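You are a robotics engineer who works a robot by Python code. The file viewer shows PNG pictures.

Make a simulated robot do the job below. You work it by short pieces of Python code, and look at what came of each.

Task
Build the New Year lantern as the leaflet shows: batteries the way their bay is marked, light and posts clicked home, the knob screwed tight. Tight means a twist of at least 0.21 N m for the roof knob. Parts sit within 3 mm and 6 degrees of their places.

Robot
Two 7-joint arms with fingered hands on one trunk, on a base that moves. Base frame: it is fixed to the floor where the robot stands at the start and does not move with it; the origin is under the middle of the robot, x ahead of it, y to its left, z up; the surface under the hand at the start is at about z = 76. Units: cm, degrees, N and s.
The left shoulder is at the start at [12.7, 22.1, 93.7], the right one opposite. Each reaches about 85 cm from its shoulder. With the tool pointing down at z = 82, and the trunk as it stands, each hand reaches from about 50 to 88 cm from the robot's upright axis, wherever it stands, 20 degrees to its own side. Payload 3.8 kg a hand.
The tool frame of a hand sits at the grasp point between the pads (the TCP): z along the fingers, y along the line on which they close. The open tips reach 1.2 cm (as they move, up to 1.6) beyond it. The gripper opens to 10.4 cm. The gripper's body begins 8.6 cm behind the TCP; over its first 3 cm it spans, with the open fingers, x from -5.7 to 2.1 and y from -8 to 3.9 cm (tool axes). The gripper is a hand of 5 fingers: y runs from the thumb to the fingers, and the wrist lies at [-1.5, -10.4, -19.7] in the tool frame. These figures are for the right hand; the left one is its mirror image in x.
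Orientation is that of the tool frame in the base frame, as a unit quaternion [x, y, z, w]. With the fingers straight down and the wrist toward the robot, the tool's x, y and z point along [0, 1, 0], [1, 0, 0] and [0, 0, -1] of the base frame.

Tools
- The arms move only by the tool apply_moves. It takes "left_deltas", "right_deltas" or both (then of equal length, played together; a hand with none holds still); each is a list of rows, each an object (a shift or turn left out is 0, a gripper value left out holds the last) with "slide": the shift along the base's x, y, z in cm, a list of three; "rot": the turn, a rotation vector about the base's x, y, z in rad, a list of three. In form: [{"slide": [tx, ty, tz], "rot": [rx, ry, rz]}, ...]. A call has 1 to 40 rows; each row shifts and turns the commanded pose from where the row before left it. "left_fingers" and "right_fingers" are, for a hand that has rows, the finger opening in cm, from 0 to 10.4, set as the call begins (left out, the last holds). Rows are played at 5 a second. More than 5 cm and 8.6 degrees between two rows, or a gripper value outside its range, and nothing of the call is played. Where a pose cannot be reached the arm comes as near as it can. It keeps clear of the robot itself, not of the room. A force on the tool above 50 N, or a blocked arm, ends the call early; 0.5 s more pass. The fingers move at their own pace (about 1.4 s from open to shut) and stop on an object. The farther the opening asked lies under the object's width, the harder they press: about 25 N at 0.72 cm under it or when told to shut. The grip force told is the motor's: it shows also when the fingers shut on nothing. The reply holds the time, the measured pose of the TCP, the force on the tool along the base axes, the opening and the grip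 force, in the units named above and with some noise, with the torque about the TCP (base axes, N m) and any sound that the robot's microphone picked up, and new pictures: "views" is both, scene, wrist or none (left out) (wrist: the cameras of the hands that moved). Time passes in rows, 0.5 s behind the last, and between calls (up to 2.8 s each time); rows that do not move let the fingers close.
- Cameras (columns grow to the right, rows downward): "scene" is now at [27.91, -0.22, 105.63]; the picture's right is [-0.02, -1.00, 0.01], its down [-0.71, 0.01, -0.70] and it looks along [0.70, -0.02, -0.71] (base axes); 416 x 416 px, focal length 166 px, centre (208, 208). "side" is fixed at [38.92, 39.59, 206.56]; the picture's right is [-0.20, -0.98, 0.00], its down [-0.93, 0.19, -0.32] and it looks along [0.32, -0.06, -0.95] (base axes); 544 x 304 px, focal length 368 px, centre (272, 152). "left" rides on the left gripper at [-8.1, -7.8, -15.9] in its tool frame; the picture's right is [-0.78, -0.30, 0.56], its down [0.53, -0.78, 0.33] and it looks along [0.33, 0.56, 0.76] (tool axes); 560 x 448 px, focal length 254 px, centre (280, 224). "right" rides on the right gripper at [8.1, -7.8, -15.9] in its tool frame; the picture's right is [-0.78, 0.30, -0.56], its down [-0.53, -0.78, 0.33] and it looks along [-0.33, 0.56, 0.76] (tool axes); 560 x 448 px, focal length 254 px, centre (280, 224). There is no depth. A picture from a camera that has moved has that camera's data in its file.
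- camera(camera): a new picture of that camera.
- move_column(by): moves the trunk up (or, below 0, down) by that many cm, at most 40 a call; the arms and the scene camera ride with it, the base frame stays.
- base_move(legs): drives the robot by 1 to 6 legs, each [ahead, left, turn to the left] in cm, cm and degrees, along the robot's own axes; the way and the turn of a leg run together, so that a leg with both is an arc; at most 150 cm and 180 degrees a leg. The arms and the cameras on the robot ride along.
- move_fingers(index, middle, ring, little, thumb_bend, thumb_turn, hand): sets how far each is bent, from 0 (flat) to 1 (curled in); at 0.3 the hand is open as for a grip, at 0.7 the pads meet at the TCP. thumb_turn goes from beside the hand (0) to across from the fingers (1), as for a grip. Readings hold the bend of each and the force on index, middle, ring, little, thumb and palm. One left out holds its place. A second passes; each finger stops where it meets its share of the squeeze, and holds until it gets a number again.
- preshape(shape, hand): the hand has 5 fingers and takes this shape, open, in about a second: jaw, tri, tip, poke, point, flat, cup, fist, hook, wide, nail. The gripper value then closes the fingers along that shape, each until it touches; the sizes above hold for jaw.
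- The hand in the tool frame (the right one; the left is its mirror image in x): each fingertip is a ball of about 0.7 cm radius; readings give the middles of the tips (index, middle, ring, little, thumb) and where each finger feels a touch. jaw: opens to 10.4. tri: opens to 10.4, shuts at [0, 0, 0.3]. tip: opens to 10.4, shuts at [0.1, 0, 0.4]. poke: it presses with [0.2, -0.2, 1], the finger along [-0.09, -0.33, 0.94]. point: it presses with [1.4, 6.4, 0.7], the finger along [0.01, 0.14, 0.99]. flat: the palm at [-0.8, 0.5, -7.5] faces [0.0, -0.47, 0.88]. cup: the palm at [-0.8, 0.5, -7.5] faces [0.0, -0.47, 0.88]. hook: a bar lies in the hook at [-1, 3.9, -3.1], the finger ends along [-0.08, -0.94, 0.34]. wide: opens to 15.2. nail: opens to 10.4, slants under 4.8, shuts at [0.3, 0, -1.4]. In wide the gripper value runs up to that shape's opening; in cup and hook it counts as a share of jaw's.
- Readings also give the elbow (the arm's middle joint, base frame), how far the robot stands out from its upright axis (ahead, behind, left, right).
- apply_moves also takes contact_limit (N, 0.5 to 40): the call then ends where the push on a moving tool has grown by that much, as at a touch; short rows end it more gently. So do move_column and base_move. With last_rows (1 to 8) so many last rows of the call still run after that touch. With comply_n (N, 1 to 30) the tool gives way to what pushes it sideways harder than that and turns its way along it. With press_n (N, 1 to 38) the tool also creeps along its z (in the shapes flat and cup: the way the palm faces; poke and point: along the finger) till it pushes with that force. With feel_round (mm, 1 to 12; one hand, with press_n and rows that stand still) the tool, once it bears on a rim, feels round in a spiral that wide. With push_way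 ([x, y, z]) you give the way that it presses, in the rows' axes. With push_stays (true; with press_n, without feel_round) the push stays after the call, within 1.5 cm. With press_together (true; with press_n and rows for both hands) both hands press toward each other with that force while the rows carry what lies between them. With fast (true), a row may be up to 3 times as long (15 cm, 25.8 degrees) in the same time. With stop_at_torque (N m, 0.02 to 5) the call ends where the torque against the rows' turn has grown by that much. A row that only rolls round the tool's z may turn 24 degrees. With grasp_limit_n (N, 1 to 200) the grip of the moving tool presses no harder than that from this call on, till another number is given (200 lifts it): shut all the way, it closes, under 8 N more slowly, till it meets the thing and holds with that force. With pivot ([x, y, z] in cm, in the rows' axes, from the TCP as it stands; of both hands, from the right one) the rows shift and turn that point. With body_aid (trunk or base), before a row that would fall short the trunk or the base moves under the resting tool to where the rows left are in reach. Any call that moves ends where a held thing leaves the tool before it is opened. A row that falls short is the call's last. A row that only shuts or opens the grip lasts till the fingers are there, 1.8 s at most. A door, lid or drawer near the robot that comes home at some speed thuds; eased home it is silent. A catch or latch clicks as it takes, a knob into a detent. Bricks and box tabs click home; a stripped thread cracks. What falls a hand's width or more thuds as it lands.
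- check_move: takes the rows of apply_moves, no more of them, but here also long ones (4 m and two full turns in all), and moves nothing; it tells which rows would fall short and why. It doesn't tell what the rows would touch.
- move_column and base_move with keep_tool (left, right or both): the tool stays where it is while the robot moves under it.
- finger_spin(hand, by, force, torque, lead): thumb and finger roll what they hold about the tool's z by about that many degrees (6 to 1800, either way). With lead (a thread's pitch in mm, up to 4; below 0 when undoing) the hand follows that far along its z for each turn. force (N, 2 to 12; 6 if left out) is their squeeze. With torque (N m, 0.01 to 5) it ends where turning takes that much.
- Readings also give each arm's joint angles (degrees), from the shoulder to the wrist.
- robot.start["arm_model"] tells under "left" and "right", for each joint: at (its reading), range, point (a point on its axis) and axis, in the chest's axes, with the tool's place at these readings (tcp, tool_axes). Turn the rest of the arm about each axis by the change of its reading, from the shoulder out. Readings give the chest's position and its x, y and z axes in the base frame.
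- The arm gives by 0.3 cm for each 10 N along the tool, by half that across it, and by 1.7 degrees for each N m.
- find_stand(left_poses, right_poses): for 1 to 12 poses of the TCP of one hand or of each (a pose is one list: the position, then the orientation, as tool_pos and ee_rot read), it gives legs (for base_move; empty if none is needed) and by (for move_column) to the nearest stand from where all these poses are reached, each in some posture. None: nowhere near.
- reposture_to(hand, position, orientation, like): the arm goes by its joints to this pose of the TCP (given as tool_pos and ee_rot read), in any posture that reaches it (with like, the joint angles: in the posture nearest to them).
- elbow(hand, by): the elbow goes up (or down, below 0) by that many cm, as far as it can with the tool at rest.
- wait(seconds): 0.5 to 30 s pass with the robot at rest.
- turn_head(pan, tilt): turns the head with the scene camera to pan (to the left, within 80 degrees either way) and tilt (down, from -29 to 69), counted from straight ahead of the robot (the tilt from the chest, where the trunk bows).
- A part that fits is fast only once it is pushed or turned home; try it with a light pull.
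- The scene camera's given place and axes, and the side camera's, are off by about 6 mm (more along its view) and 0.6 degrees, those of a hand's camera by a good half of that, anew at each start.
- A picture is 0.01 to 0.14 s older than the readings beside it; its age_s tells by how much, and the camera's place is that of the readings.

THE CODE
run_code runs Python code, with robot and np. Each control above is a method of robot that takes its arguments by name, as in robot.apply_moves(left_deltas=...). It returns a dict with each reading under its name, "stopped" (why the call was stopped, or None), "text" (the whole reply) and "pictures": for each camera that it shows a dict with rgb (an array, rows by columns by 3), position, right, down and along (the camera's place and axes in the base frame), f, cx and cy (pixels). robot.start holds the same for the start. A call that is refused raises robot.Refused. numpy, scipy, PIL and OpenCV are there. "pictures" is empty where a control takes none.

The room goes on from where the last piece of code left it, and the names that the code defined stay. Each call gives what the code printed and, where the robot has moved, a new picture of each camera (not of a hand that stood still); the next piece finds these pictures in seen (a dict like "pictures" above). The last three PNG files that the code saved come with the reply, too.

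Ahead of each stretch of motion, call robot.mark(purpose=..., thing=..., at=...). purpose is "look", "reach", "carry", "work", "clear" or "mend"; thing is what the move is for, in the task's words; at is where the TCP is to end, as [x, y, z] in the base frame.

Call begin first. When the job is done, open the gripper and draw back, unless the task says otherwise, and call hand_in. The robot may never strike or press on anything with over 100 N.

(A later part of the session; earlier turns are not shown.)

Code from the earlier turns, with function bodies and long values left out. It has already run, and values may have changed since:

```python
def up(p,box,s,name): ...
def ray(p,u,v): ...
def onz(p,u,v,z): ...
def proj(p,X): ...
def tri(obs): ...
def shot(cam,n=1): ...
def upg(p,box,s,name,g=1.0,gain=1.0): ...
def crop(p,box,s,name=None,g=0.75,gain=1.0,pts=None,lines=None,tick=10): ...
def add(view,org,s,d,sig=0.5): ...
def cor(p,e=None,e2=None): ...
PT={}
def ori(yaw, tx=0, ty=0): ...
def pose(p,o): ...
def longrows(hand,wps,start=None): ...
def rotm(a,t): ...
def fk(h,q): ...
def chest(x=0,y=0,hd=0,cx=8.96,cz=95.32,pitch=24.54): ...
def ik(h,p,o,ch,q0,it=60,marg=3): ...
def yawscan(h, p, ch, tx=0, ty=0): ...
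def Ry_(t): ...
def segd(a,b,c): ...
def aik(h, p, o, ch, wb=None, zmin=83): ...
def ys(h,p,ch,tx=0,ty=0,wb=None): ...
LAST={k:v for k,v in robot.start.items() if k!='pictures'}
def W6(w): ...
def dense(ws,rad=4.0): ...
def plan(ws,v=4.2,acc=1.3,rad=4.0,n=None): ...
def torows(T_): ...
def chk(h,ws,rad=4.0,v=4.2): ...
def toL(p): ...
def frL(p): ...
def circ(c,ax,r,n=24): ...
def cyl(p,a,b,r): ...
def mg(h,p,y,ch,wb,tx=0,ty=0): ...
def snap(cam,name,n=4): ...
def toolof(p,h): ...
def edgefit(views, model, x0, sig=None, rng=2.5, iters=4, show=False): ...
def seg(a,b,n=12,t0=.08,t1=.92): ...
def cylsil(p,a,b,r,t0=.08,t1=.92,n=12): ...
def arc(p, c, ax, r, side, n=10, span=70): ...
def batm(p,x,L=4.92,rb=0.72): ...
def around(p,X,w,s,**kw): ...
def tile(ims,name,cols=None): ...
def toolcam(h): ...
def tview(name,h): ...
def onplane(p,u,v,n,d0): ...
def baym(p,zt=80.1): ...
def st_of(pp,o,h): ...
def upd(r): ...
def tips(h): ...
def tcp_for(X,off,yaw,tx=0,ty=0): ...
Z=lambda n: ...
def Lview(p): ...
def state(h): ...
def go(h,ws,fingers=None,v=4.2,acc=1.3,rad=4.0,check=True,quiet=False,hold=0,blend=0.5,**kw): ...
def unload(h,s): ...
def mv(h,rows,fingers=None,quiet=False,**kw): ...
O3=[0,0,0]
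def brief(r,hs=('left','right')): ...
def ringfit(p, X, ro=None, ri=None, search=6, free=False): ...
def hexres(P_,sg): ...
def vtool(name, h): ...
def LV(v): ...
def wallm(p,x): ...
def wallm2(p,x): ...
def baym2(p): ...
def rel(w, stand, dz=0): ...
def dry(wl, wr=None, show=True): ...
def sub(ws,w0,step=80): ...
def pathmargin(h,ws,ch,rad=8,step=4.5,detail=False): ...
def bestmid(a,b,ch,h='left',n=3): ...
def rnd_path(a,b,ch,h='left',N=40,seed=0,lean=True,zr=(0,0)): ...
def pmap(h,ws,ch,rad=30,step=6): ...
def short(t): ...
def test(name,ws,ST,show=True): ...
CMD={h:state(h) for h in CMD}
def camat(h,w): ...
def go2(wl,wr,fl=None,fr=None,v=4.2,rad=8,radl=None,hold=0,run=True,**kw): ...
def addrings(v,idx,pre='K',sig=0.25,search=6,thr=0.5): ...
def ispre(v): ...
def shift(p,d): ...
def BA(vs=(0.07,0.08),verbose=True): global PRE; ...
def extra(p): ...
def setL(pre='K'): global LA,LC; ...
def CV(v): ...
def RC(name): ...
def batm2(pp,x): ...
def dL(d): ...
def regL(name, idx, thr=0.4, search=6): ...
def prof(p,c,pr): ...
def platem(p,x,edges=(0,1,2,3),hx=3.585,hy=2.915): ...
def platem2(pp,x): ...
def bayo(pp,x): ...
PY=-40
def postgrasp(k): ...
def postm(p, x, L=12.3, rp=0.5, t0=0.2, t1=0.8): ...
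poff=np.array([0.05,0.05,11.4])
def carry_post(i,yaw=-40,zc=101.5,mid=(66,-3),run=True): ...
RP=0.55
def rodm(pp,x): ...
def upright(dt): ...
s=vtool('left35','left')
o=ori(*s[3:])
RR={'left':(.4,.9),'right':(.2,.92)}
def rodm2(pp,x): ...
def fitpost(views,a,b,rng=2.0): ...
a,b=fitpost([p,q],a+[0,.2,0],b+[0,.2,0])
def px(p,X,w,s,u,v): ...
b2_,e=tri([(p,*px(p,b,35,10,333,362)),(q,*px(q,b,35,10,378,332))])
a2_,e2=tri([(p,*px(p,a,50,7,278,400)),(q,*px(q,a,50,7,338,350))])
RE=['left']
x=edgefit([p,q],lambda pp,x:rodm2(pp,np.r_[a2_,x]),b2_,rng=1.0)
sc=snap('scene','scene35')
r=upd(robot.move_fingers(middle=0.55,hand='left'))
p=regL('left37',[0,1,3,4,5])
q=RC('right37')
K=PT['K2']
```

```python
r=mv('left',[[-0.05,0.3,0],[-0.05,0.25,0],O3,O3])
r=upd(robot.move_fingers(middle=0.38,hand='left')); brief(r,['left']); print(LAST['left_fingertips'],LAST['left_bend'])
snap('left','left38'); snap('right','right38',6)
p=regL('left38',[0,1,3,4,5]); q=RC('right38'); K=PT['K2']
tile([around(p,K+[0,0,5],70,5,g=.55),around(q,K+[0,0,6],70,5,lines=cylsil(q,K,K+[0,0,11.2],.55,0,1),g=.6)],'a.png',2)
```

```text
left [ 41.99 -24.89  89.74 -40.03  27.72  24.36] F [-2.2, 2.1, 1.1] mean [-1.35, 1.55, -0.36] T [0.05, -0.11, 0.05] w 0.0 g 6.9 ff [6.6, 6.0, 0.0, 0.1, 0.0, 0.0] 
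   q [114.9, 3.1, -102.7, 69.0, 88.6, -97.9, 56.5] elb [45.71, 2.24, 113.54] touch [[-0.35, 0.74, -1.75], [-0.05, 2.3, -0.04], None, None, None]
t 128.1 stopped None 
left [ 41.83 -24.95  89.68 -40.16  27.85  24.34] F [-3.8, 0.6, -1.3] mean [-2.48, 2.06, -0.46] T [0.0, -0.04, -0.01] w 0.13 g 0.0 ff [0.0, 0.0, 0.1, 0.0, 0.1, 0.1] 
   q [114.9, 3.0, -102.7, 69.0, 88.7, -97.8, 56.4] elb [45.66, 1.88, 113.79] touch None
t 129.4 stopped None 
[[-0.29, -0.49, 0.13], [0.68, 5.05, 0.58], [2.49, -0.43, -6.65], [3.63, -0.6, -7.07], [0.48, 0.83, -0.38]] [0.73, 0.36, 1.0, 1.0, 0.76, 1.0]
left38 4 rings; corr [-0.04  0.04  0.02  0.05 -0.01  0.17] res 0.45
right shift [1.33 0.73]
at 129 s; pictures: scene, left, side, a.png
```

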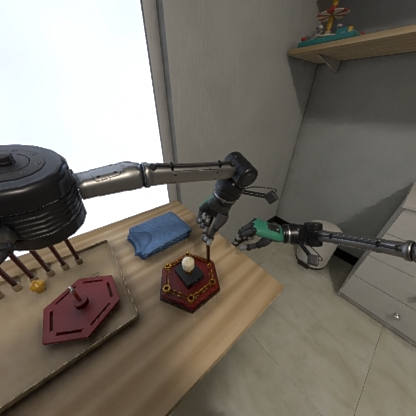

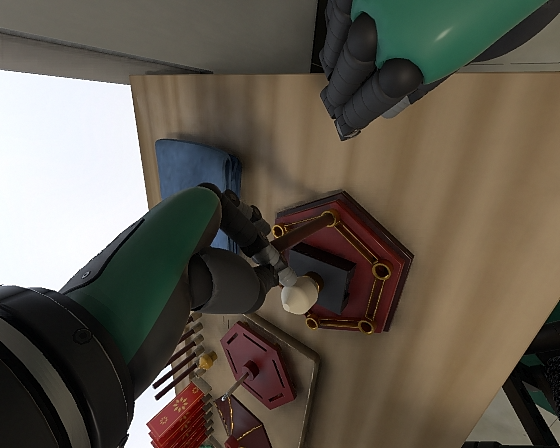

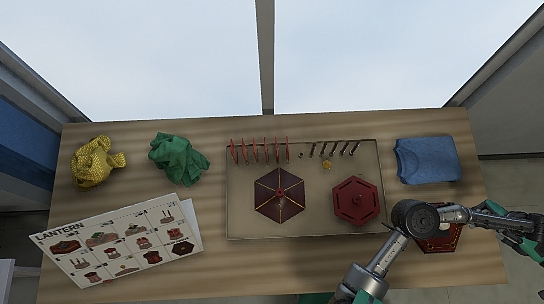

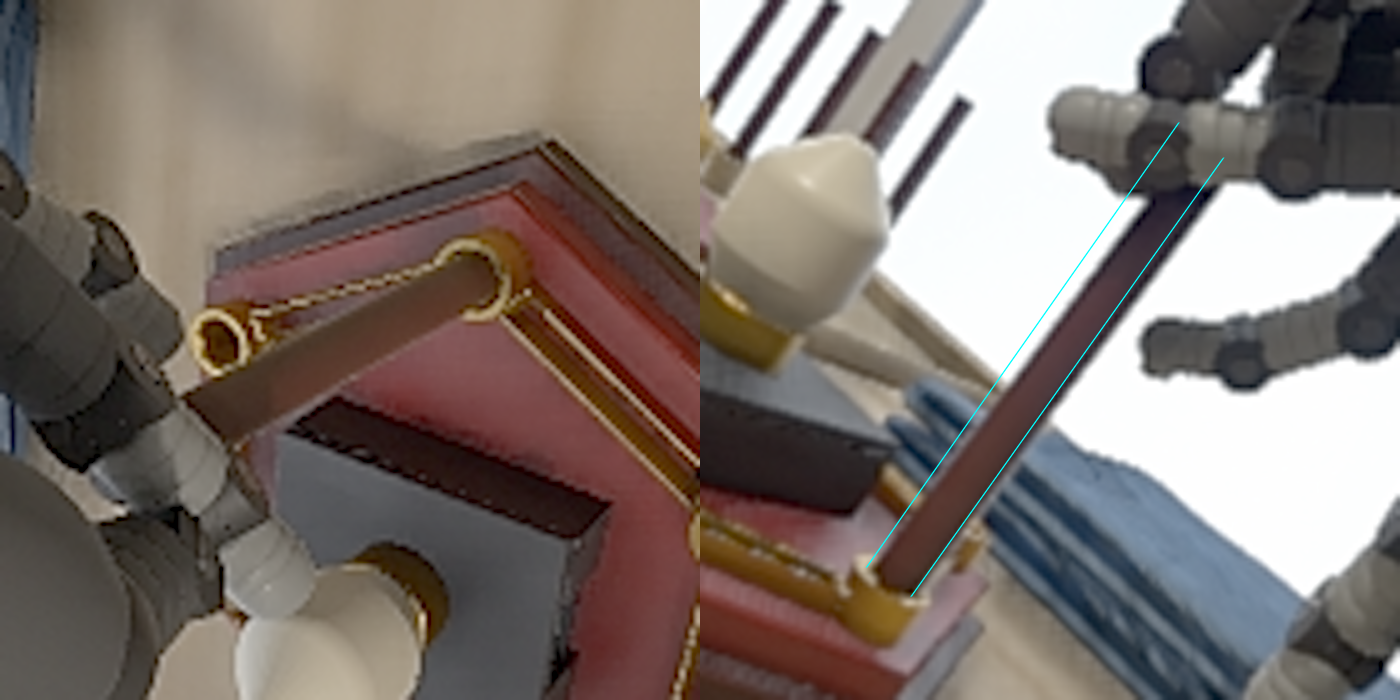

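```python
import inspect
print(state('left'), CMD['left'])
print({k:np.round(v,2) for k,v in PT.items()})
```

```text
[ 41.83 -24.95  89.68 -40.16  27.85  24.34] [ 41.94 -24.92  89.77 -39.97  27.92  24.39]
{'Lfr': array([76.79, 42.59, 76.57]), 'Lnl': array([69.77, 48.55, 76.58]), 'Lnr': array([69.63, 42.73, 76.57]), 'N1f': array([85.66, 44.72, 90.81]), 'N1n': array([80.95, 45.79, 90.55]), 'N2f': array([85.04, 41.01, 90.83]), 'N3f': array([84.54, 37.27, 90.81]), 'N4f': array([84.03, 33.55, 90.76]), 'N5f': array([83.45, 29.79, 90.7 ]), 'N6f': array([82.9 , 26.  , 90.73]), 'N6n': array([78.18, 27.  , 90.63]), 'P1': array([79.43, 20.84, 88.6 ]), 'P2': array([78.87, 17.08, 88.6 ]), 'P3': array([78.28, 13.34, 88.6 ]), 'P4': array([77.67,  9.58, 88.6 ]), 'P5': array([77.03,  5.84, 88.59]), 'P6': array([76.45,  2.08, 88.59]), 'R0': array([76.76, 29.88, 76.71]), 'R1': array([69.95, 21.84, 76.7 ]), 'R2': array([59.58, 23.73, 76.69]), 'R3': array([56.03, 33.64, 76.7 ]), 'R4': array([62.83, 41.68, 76.71]), 'R5': array([73.19, 39.81, 76.71]), 'Rh': array([66.4 , 31.77, 81.25]), 'S0': array([ 51.07, -16.16,  79.48]), 'S1': array([ 49.88, -23.56,  79.48]), 'S2': array([ 42.87, -26.21,  79.48]), 'S3': array([ 37.06, -21.48,  79.48]), 'S4': array([ 38.26, -14.08,  79.48]), 'S5': array([ 45.27, -11.42,  79.48]), 'T0': array([67.83,  4.13, 78.04]), 'T1': array([61.99, -3.05, 78.04]), 'T2': array([52.84, -1.57, 78.05]), 'T3': array([49.55,  7.08, 78.04]), 'T4': array([55.39, 14.26, 78.04]), 'T5': array([64.54, 12.79, 78.03]), 'b2p': array([62.71, 19.05, 77.68]), 'b3p': array([72.15,  8.71, 77.52]), 'knob': array([73.52, 12.63, 80.45]), 'stud': array([58.74,  5.61, 85.61]), 'trFR': array([79.55, -8.09, 77.74]), 'trNR': array([45.8 , -2.9 , 77.75]), 'BFL': array([ 48.03, -16.53,  80.33]), 'BFR':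 array([ 47.22, -22.11,  80.2 ]), 'BNL': array([ 40.92, -15.45,  79.94]), 'BNR': array([ 40.02, -21.07,  80.26]), 'Mf': array([ 46.11, -19.81,  78.38]), 'Mm': array([ 43.94, -19.46,  78.38]), 'Mn': array([ 41.8 , -19.14,  78.37]), 'K0': array([ 51.04, -16.09,  79.47]), 'K1': array([ 49.86, -23.49,  79.48]), 'K2': array([ 42.86, -26.17,  79.48]), 'K3': array([ 37.04, -21.45,  79.47]), 'K4': array([ 38.22, -14.05,  79.48]), 'K5': array([ 45.22, -11.37,  79.48])}
at 129 s; pictures: none, as the robot has not moved
```

```python
pl=snap('left','left39'); pr=snap('right','right39'); ps=snap('scene','scene39')
print(tips('left'))
K=PT['K2']; top=K+[0,0,11.2]
a=crop(pl,(0,0,560,448),2,'a.png',pts=proj(pl,np.array([K,top])))
b=crop(pr,(0,0,560,448),2,'b.png',pts=proj(pr,np.array([K,top])))
c=around(ps,K+[0,0,6],60,7,name='c.png',pts=proj(ps,np.array([K,top])))
```

```text
[[ 41.27 -24.76  89.7 ]
 [ 45.7  -27.1   87.11]
 [ 43.76 -27.2   96.15]
 [ 44.51 -26.7   96.98]
 [ 42.76 -25.37  89.78]]
a.png origin 0 0 scale 2
b.png origin 0 0 scale 2
c.png origin 148 188 scale 7
at 129 s; pictures: a.png, b.png, c.png
```

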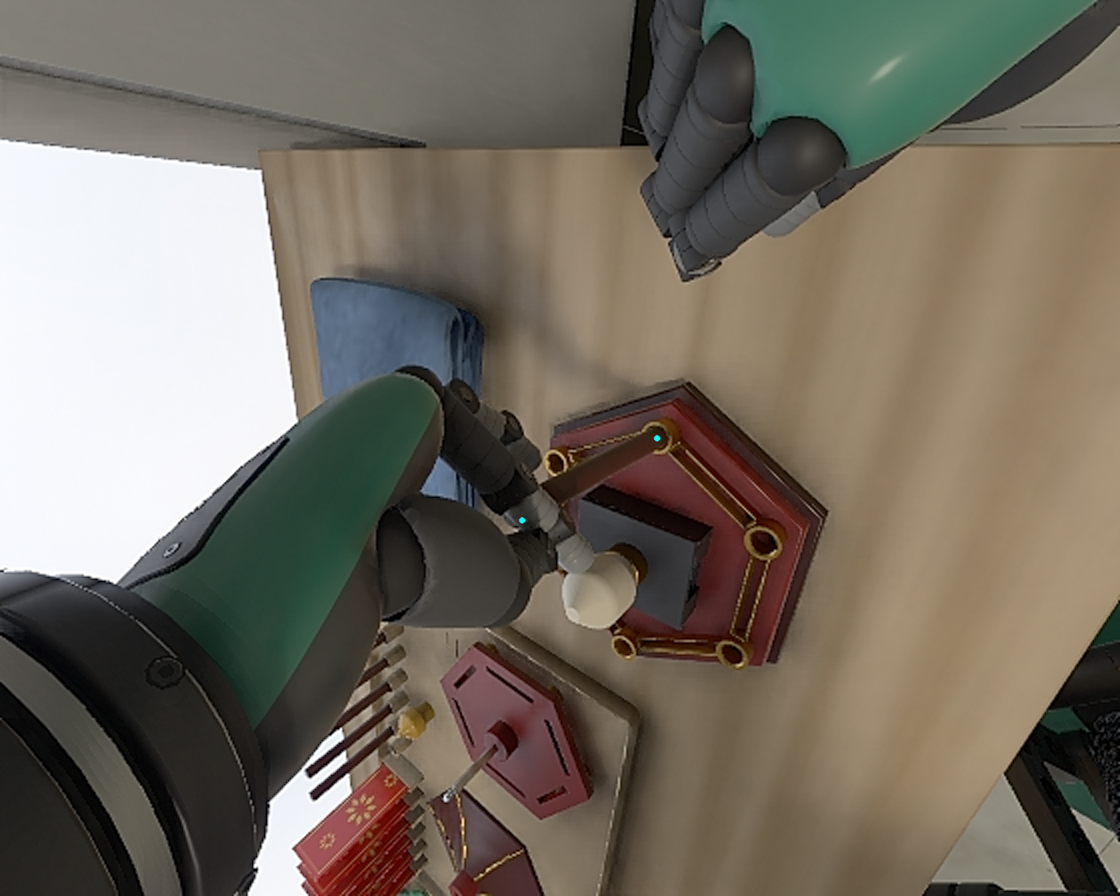

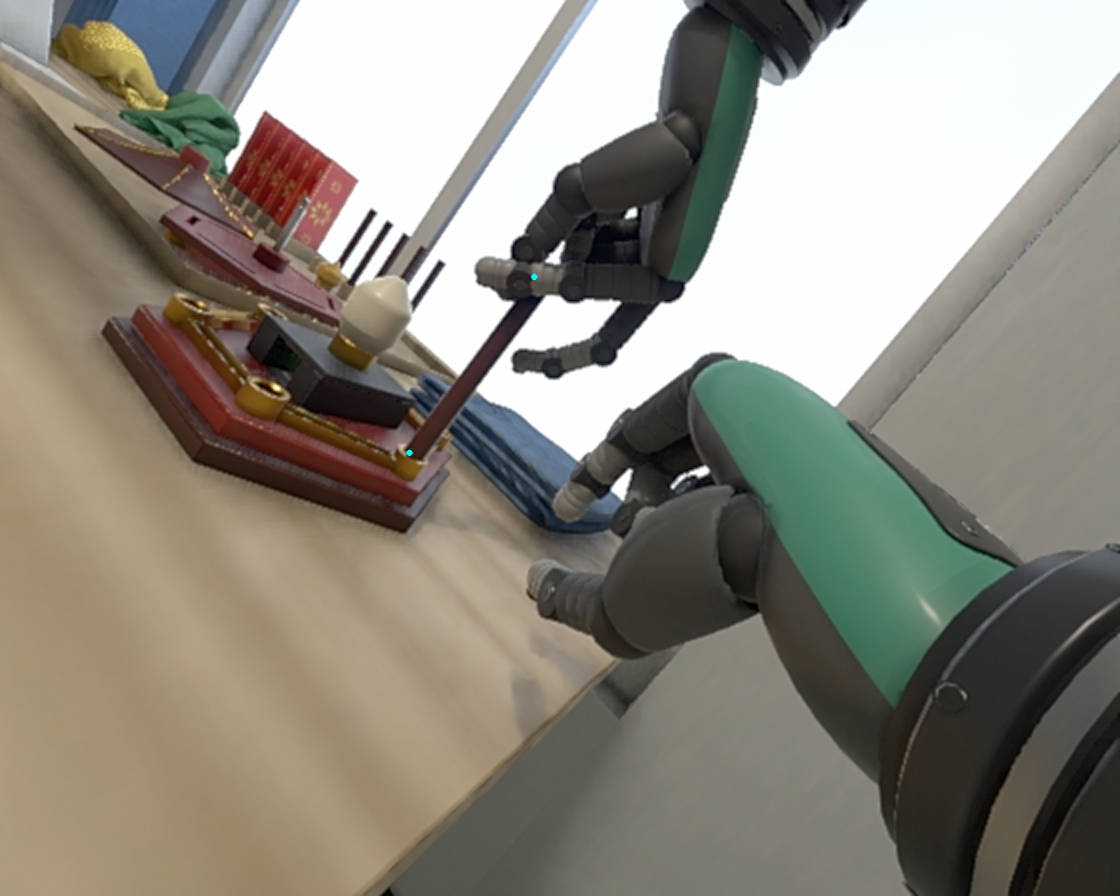

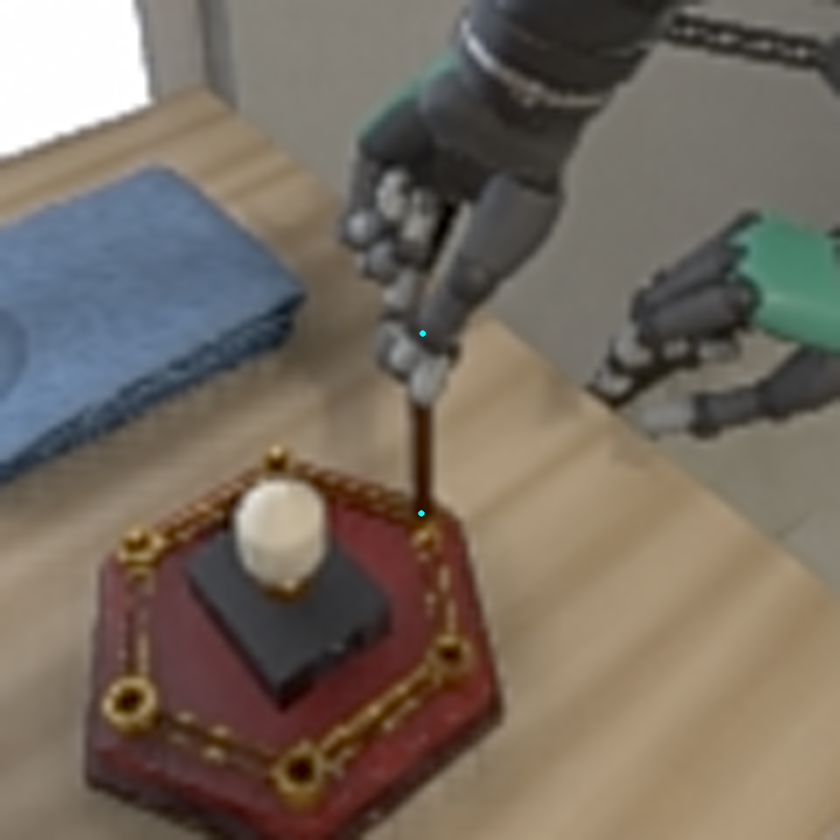

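```python
KK=np.array([PT[f'K{i}'] for i in range(6)])
for i in range(6):
    c,sc,ri,res=ringfit(pl,KK[i],search=6); print(i,np.round(c-proj(pl,KK[i]),2),round(sc,2),round(ri,2))
a=around(pl,[44,-18.8,79],90,5,name='a.png',pts=proj(pl,KK))
c=around(ps,[44,-18.8,79],45,9,name='c.png',pts=proj(ps,KK))
```

```text
0 [1.52 1.59] 0.22 0.66
1 [0.17 0.19] 0.79 0.62
2 [-0.15 -0.08] 0.45 0.68
3 [ 0.59 -0.89] 0.85 0.62
4 [ 1.08 -0.41] 0.78 0.59
5 [0.8  0.24] 0.59 0.62
a.png origin 230 184 scale 5
c.png origin 143 229 scale 9
at 129 s; pictures: a.png, c.png
```

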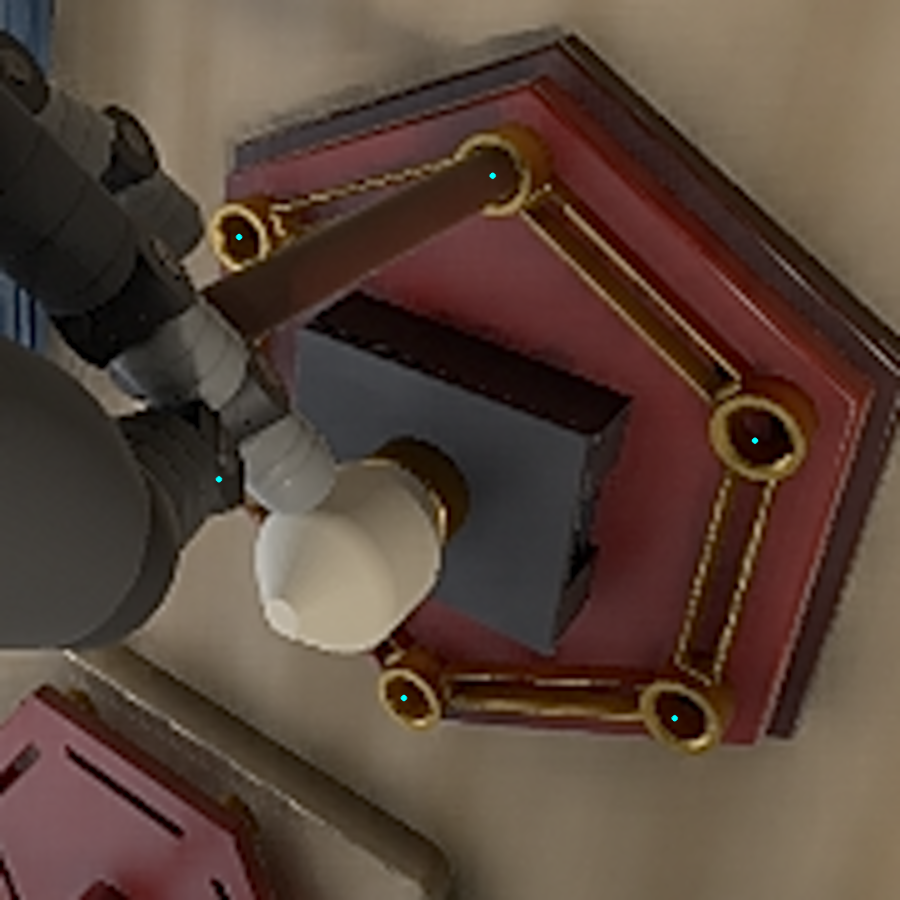

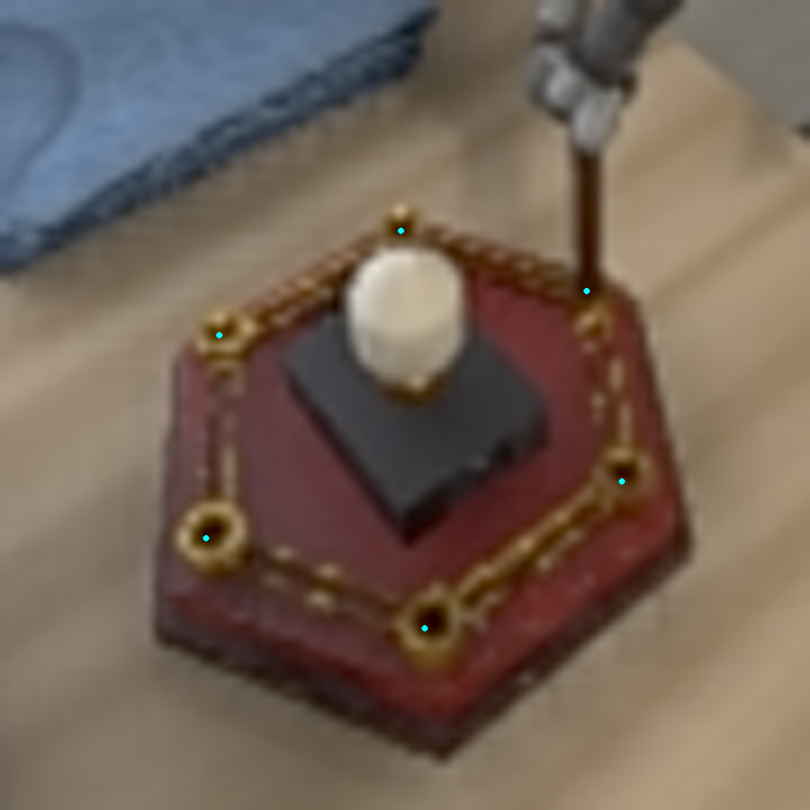

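```python
CMD['left']=state('left'); c=CMD['left'].copy()
robot.mark(purpose='clear',thing='post',at=[43.0,-22.0,99.0])
r=go('left',[c+[-0.55,0.55,0.1,0,0,0],c+[-0.6,0.8,4.0,0,0,0],(43.0,-22.0,99.0,-40,0,0)],rad=[0.4,2.5],v=3.5,acc=0.7,hold=2)
print(r.get('heard'))
pl=snap('left','left40'); pr=snap('right','right40'); ps=snap('scene','scene40')
K=PT['K2']; top=K+[0,0,11.2]
a=crop(pl,(0,0,560,448),2,'a.png',pts=proj(pl,np.array([K,top])))
pr=RC('right40')
b=around(pr,K+[0,0,5],80,6,name='b.png',pts=proj(pr,np.array([K,top])))
```

```text
err [ 0.15  0.04  0.07  0.04  0.19 -0.25]
left [ 43.15 -21.96  99.07 -39.96   0.19  -0.25] F [0.4, 0.1, 0.1] mean [0.52, -0.15, 0.85] T [0.0, -0.01, -0.04] w 0.17 g 0.0 ff [0.0, 0.0, 0.0, 0.0, 0.0, 0.0] 
   q [125.8, 30.6, -96.5, 110.2, 74.0, -85.4, 86.7] elb [52.61, 14.68, 118.87] touch None
t 132.6 stopped None 
None
a.png origin 0 0 scale 2
right shift [1.27 0.7 ]
b.png origin 152 109 scale 6
at 133 s; pictures: scene, left, side, a.png, b.png
```

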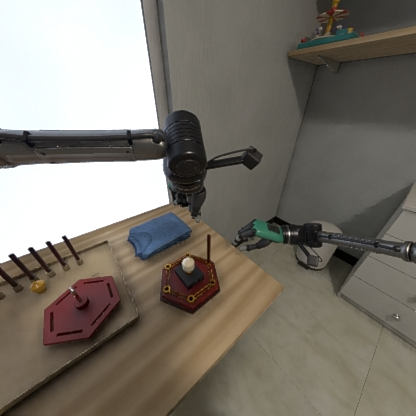

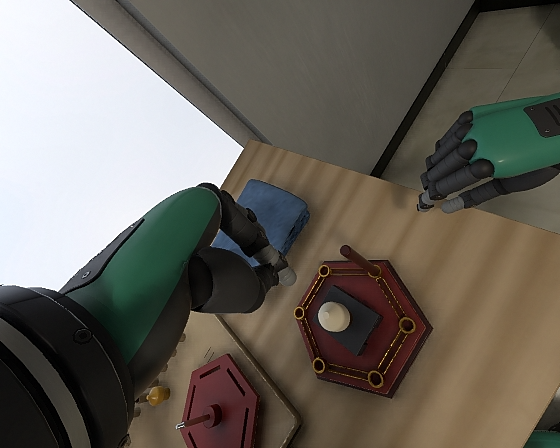

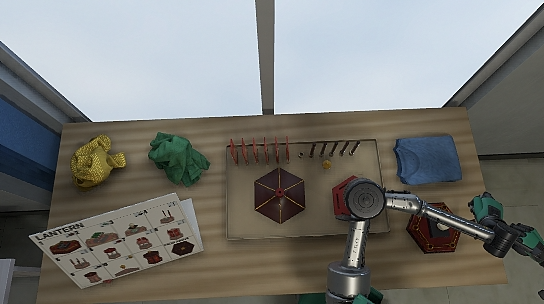

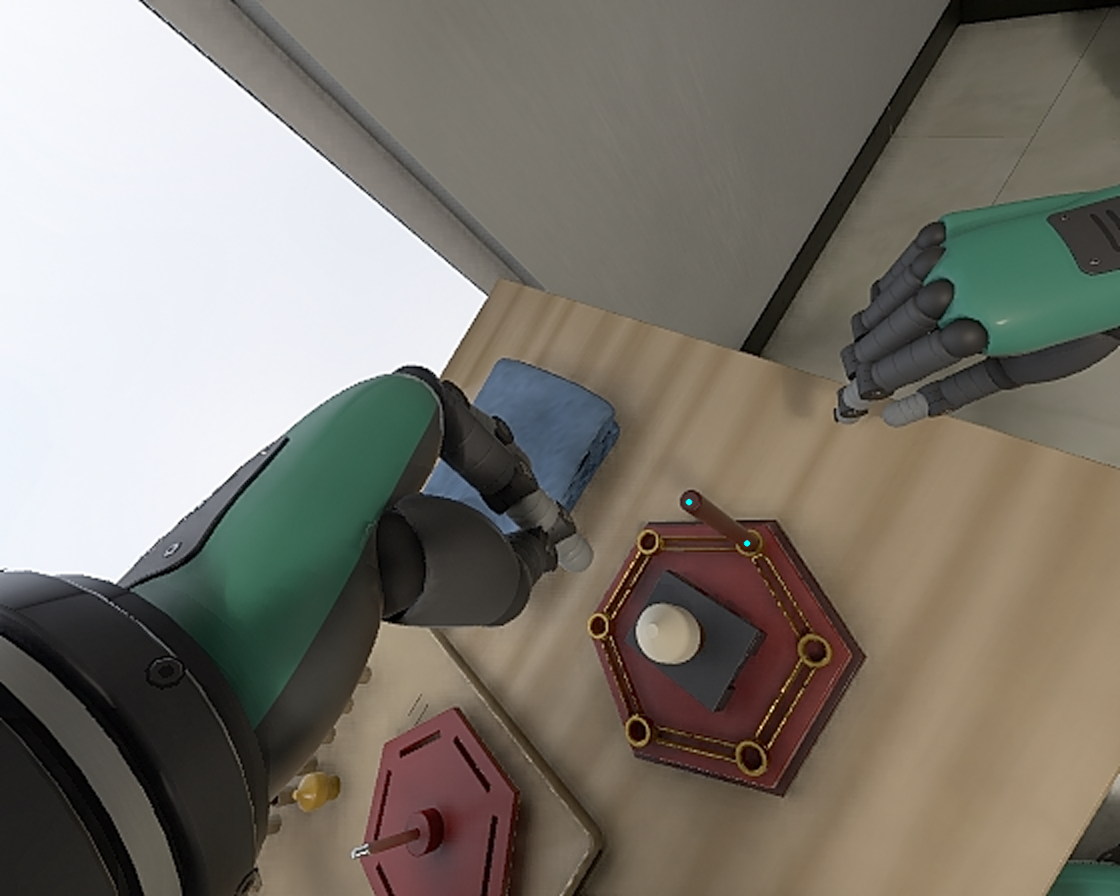

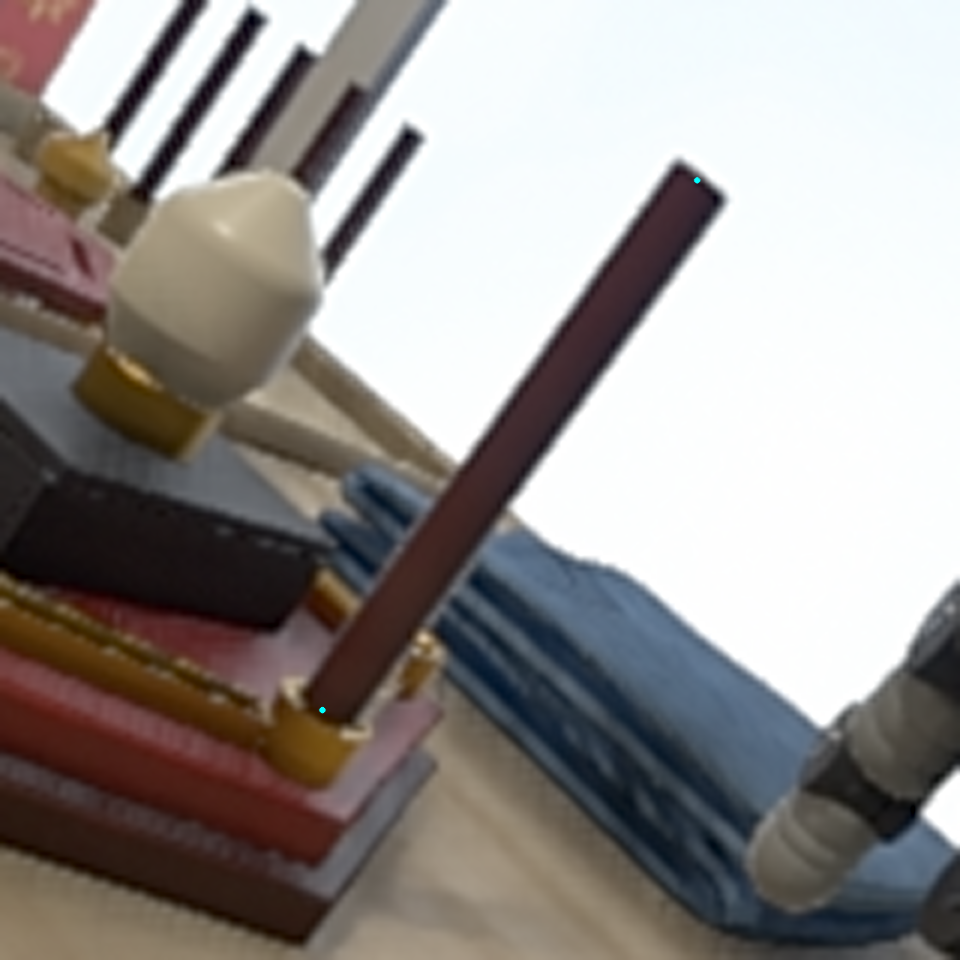

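```python
print(LAST['right_fingertips'],LAST['right_grip_width'],PY,poff)
def postgrasp(k): 
    P_=PT[f'P{k}']; return tcp_for([P_[0],P_[1],P_[2]-1.3],[-0.05,-0.05,0.38],PY)
g=postgrasp(2); print(g)
robot.mark(purpose='reach',thing='post',at=list(map(float,g[:3])))
r=upd(robot.preshape(shape='tip',hand='left')); print(LAST['left_fingertips'])
r=go('left',[(66,-3,99,-40,0,0),g+[-1,-1,8,0,0,0],g+[0,0,3.2,0,0,0]],fingers=2.6,rad=[15,5],v=4.6,acc=1.0,hold=2)
print(LAST['left_fingertips'])
pl=snap('left','left41')
P_=PT['P2']
a=around(pl,P_,70,7,name='a.png',pts=proj(pl,np.r_[[PT[f'P{k}'] for k in range(2,7)],tips('left')[[0,4]]]))
```

```text
[[-0.01, 1.65, 0.39], [-0.85, -0.4, -4.7], [-2.59, -0.82, -5.62], [-3.62, -0.85, -6.29], [-0.02, -1.64, 0.25]] 2.11 -40 [ 0.05  0.05 11.4 ]
[ 78.94  17.09  87.68 -40.     0.     0.  ]
[[-0.11, 5.29, 0.43], [0.97, -0.42, -4.28], [2.52, -0.72, -5.6], [3.61, -0.92, -6.24], [-0.06, -5.26, 0.31]]
err [ 0.11 -0.02 -0.11  0.01  0.23 -0.22]
left [ 79.05  17.07  90.77 -39.99   0.23  -0.22] F [-0.3, 0.2, 0.6] mean [0.19, -0.22, -0.03] T [-0.02, -0.03, 0.02] w 2.38 g 0.1 ff [0.1, 0.1, 0.0, 0.1, 0.0, 0.1] 
   q [120.9, 100.3, -101.6, 97.4, 85.3, -60.1, 4.2] elb [46.73, 45.14, 106.87] touch None
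t 137.8 stopped None 
[[-0.01, 1.94, 0.34], [0.93, -0.4, -4.76], [2.48, -0.73, -5.5], [3.5, -0.89, -6.24], [0.04, -2.09, 0.32]]
a.png origin 227 209 scale 7
at 138 s; pictures: scene, left, side, a.png
```

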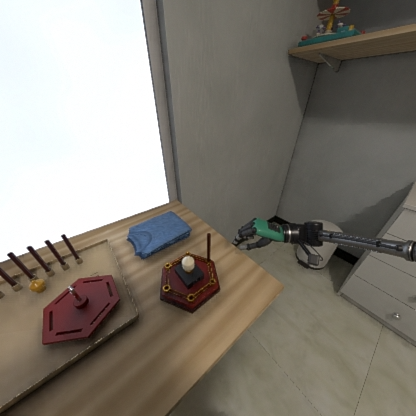

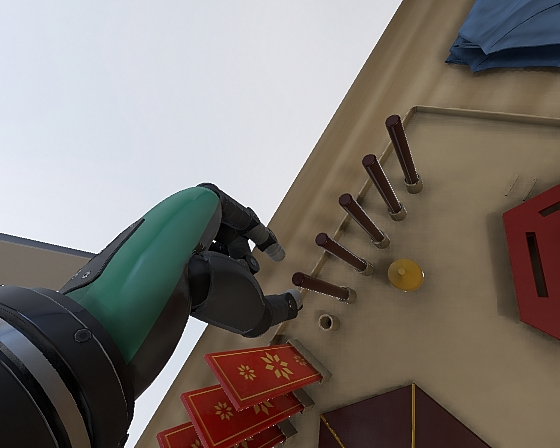

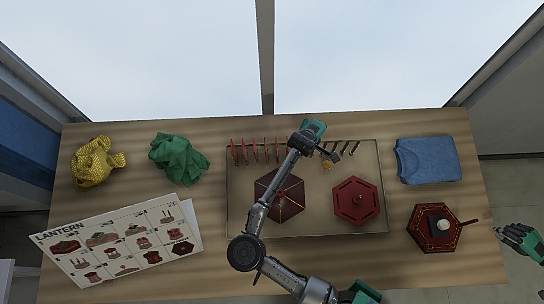

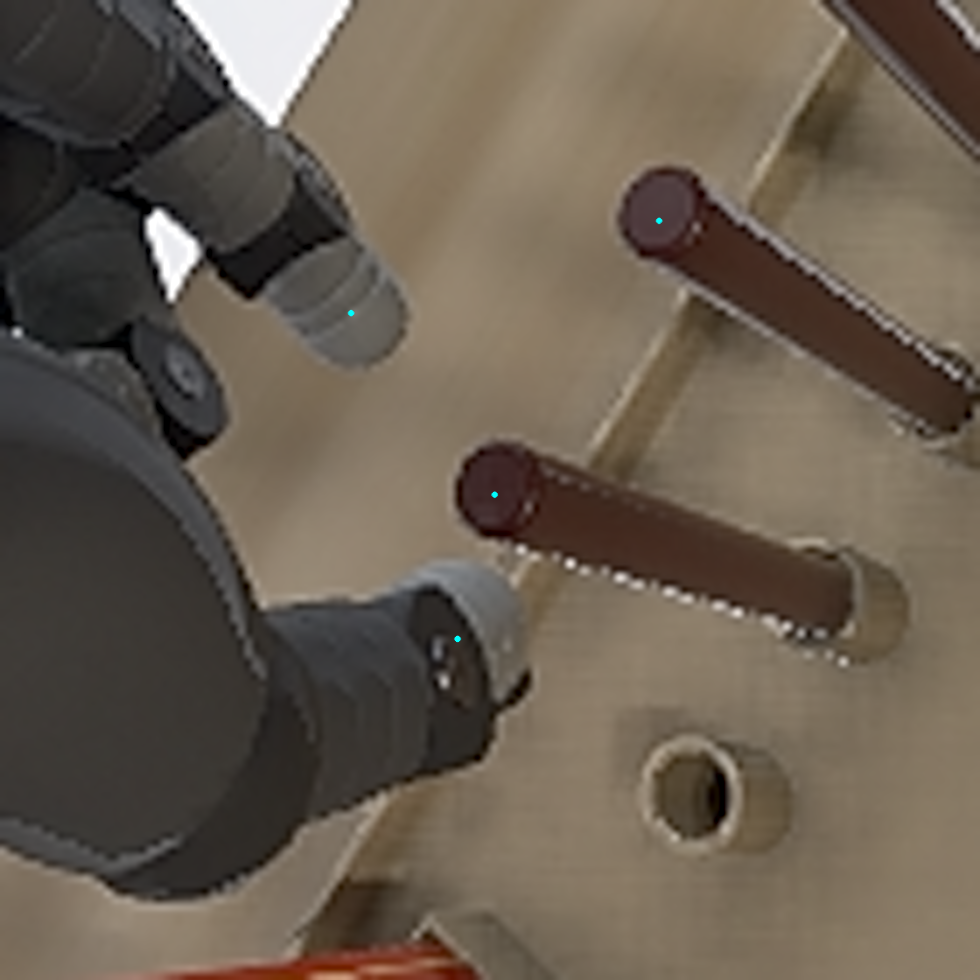

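```python
def postgrasp(k): 
    P_=PT[f'P{k}']; return tcp_for([P_[0],P_[1],P_[2]-1.3],[0.0,-0.07,0.33],PY)
g=postgrasp(2)
CMD['left']=(CMD['left']+state('left'))/2
r=go('left',[g],v=2,acc=0.7,hold=2,quiet=True); print(state('left')-g)
r=mv('left',Z(1),fingers=0,grasp_limit_n=12); print(LAST['left_fingertips'])
pl=snap('left','left42')
a=around(pl,PT['P2'],70,7,name='a.png',pts=proj(pl,np.r_[[PT[f'P{k}'] for k in range(2,7)],tips('left')[[0,4]]]))
```

```text
[-0.01  0.13  0.16  0.06 -0.04  0.1 ]
left [ 78.92  17.16  87.82 -39.95  -0.04   0.1 ] F [0.2, -0.3, 0.8] mean [-0.06, -0.16, -0.03] T [0.01, -0.01, 0.01] w 0.82 g 4.9 ff [7.6, 0.0, 0.0, 0.1, 8.0, 0.0] 
   q [118.2, 101.1, -103.9, 98.3, 84.3, -54.9, 4.8] elb [46.39, 45.6, 106.68] touch [[-0.15, 0.56, 0.4], None, None, None, [-0.08, -0.45, 0.28]]
t 140.8 stopped None 
[[-0.11, 1.12, 0.43], [0.93, -0.41, -5.1], [2.51, -0.64, -5.96], [3.68, -0.75, -6.65], [-0.01, -1.12, 0.28]]
a.png origin 207 200 scale 7
at 141 s; pictures: scene, left, side, a.png
```

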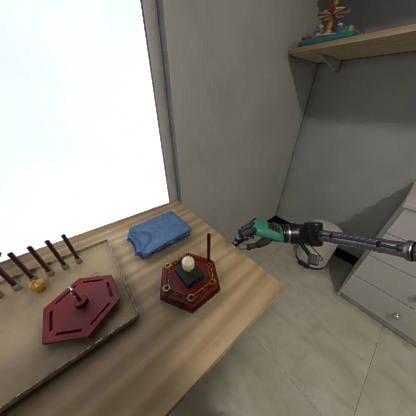

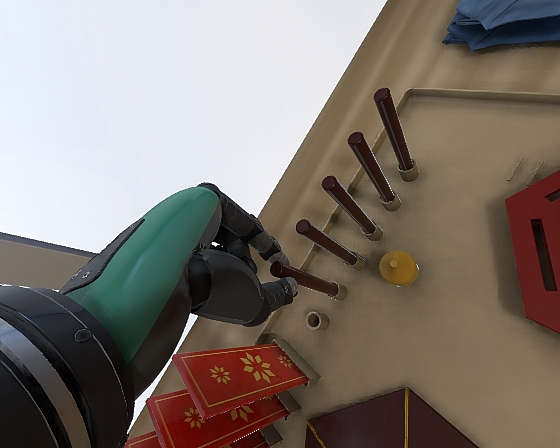

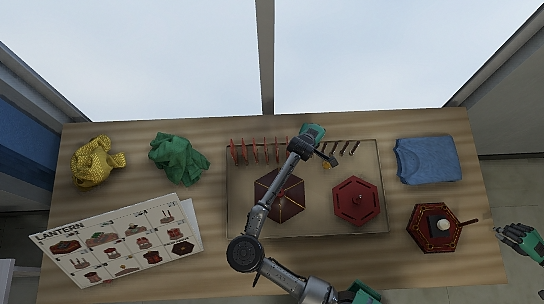

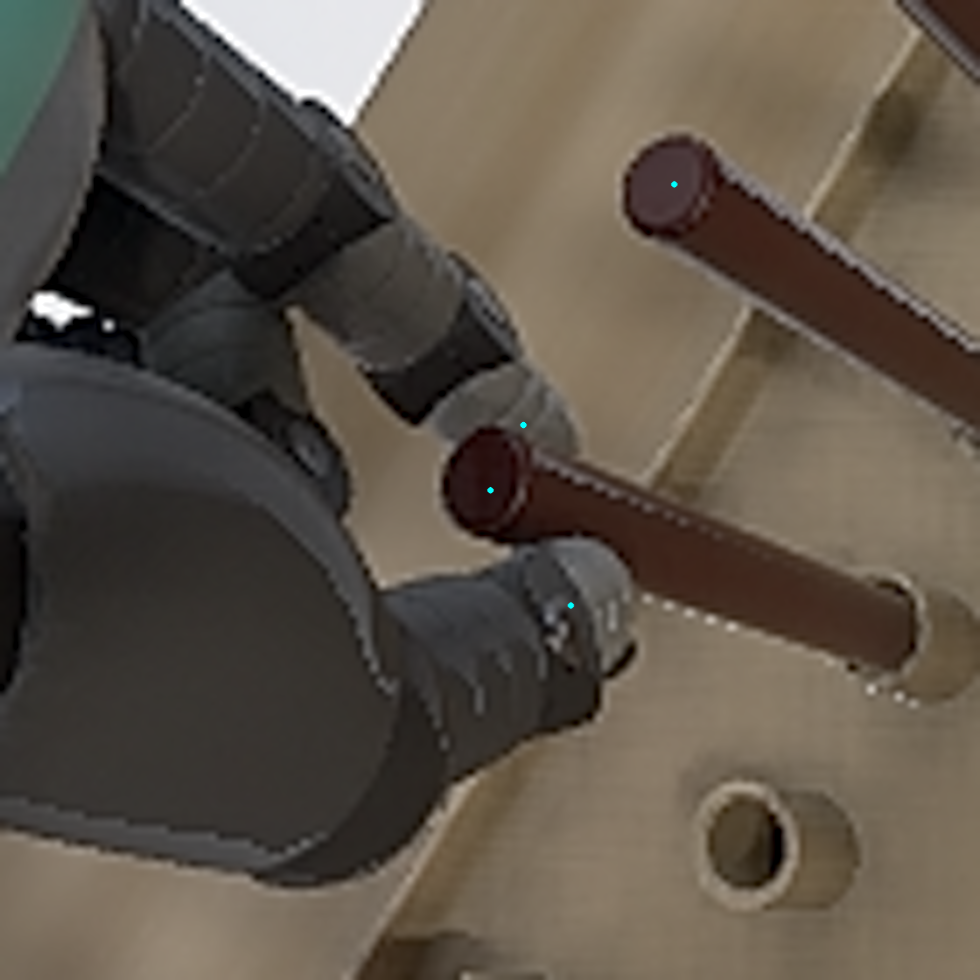

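```python
poff=np.array([-0.1,0.05,11.6])
r=carry_post(1); print(LAST['left_fingertips'])
pl=snap('left','left43'); pr=snap('right','right43')
pl=regL('left43',range(6)); pr=RC('right43')
s=state('left'); Ro=ori(*s[3:]); a0=s[:3]+Ro.apply([-.1,.05,-.8]); b0=s[:3]+Ro.apply(poff)
K=PT['K1']
i1=around(pl,K+[0,0,5],60,7,pts=proj(pl,np.array([a0,b0,K]))); i2=around(pr,K+[0,0,6],70,6,pts=proj(pr,np.array([a0,b0,K])))
tile([i1,i2],'a.png')
```

```text
err [-0.02 -0.1   0.03 -0.01 -0.02  0.12]
left [ 49.87 -23.49  92.1  -40.01  -0.02   0.12] F [-0.1, -0.8, -0.9] mean [-0.41, 0.15, -0.33] T [-0.03, 0.01, -0.02] w 0.72 g 5.6 ff [5.0, 0.0, 0.1, 0.1, 5.3, 0.0] 
   q [118.8, 33.8, -102.7, 104.7, 65.4, -75.8, 81.9] elb [53.78, 15.25, 115.18] touch [[-0.22, 0.67, 0.37], None, None, None, [-0.11, -0.54, 0.26]]
t 145.4 stopped None 
[[-0.11, 1.12, 0.43], [0.86, -0.18, -5.8], [2.47, -0.43, -6.54], [3.68, -0.49, -7.05], [-0.06, -1.03, 0.28]]
left43 4 rings; corr [-0.03  0.1  -0.08  0.02  0.07  0.38] res 0.53
right shift [1.24 0.61]
at 145 s; pictures: scene, left, side, a.png
```

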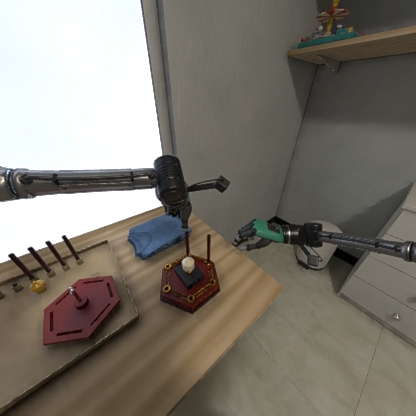

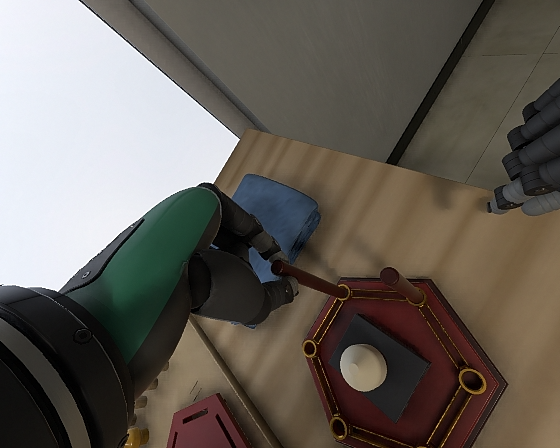

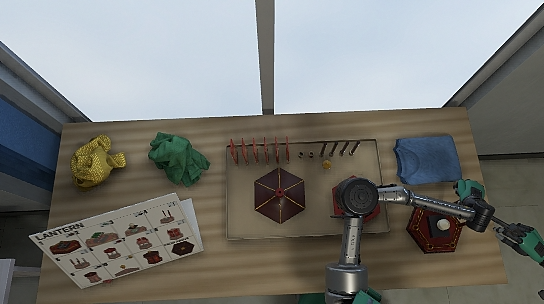

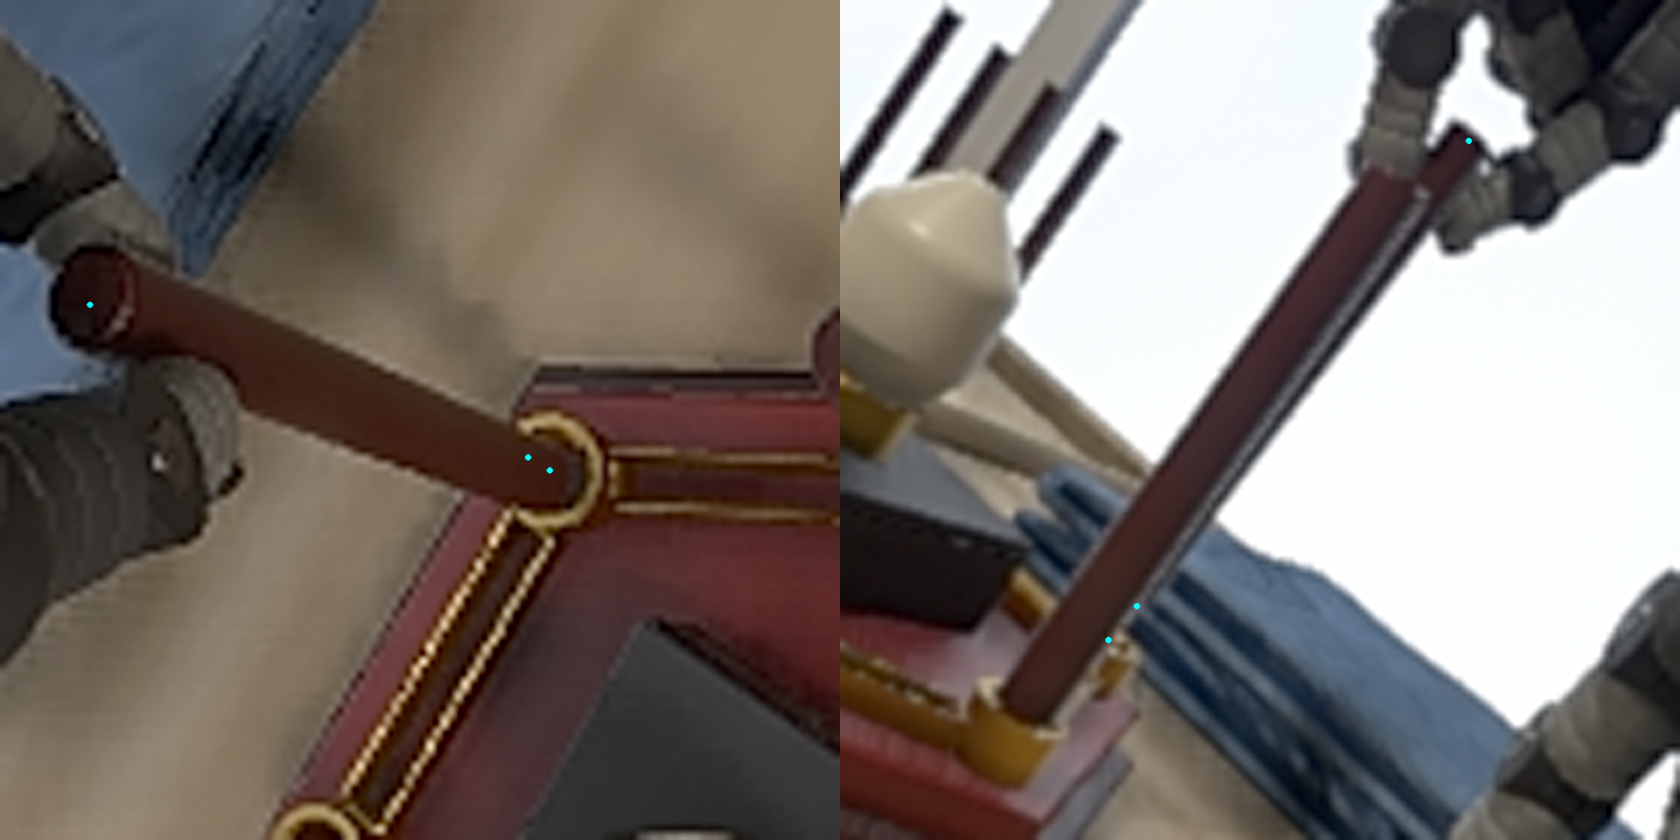

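```python
print(RR,RE,RP)
ps=snap('scene','scene43')
i1=around(pl,K+[0,0,1],22,20,gain=1.6); i3=around(ps,K+[0,0,6],30,14,gain=1.3,pts=proj(ps,np.array([a0,b0,K,PT['K2'],PT['K2']+[0,0,11.2]])))
tile([i1,i3],'a.png')
```

```text
{'left': (0.4, 0.9), 'right': (0.2, 0.92)} ['left'] 0.55
at 145 s; pictures: a.png
```

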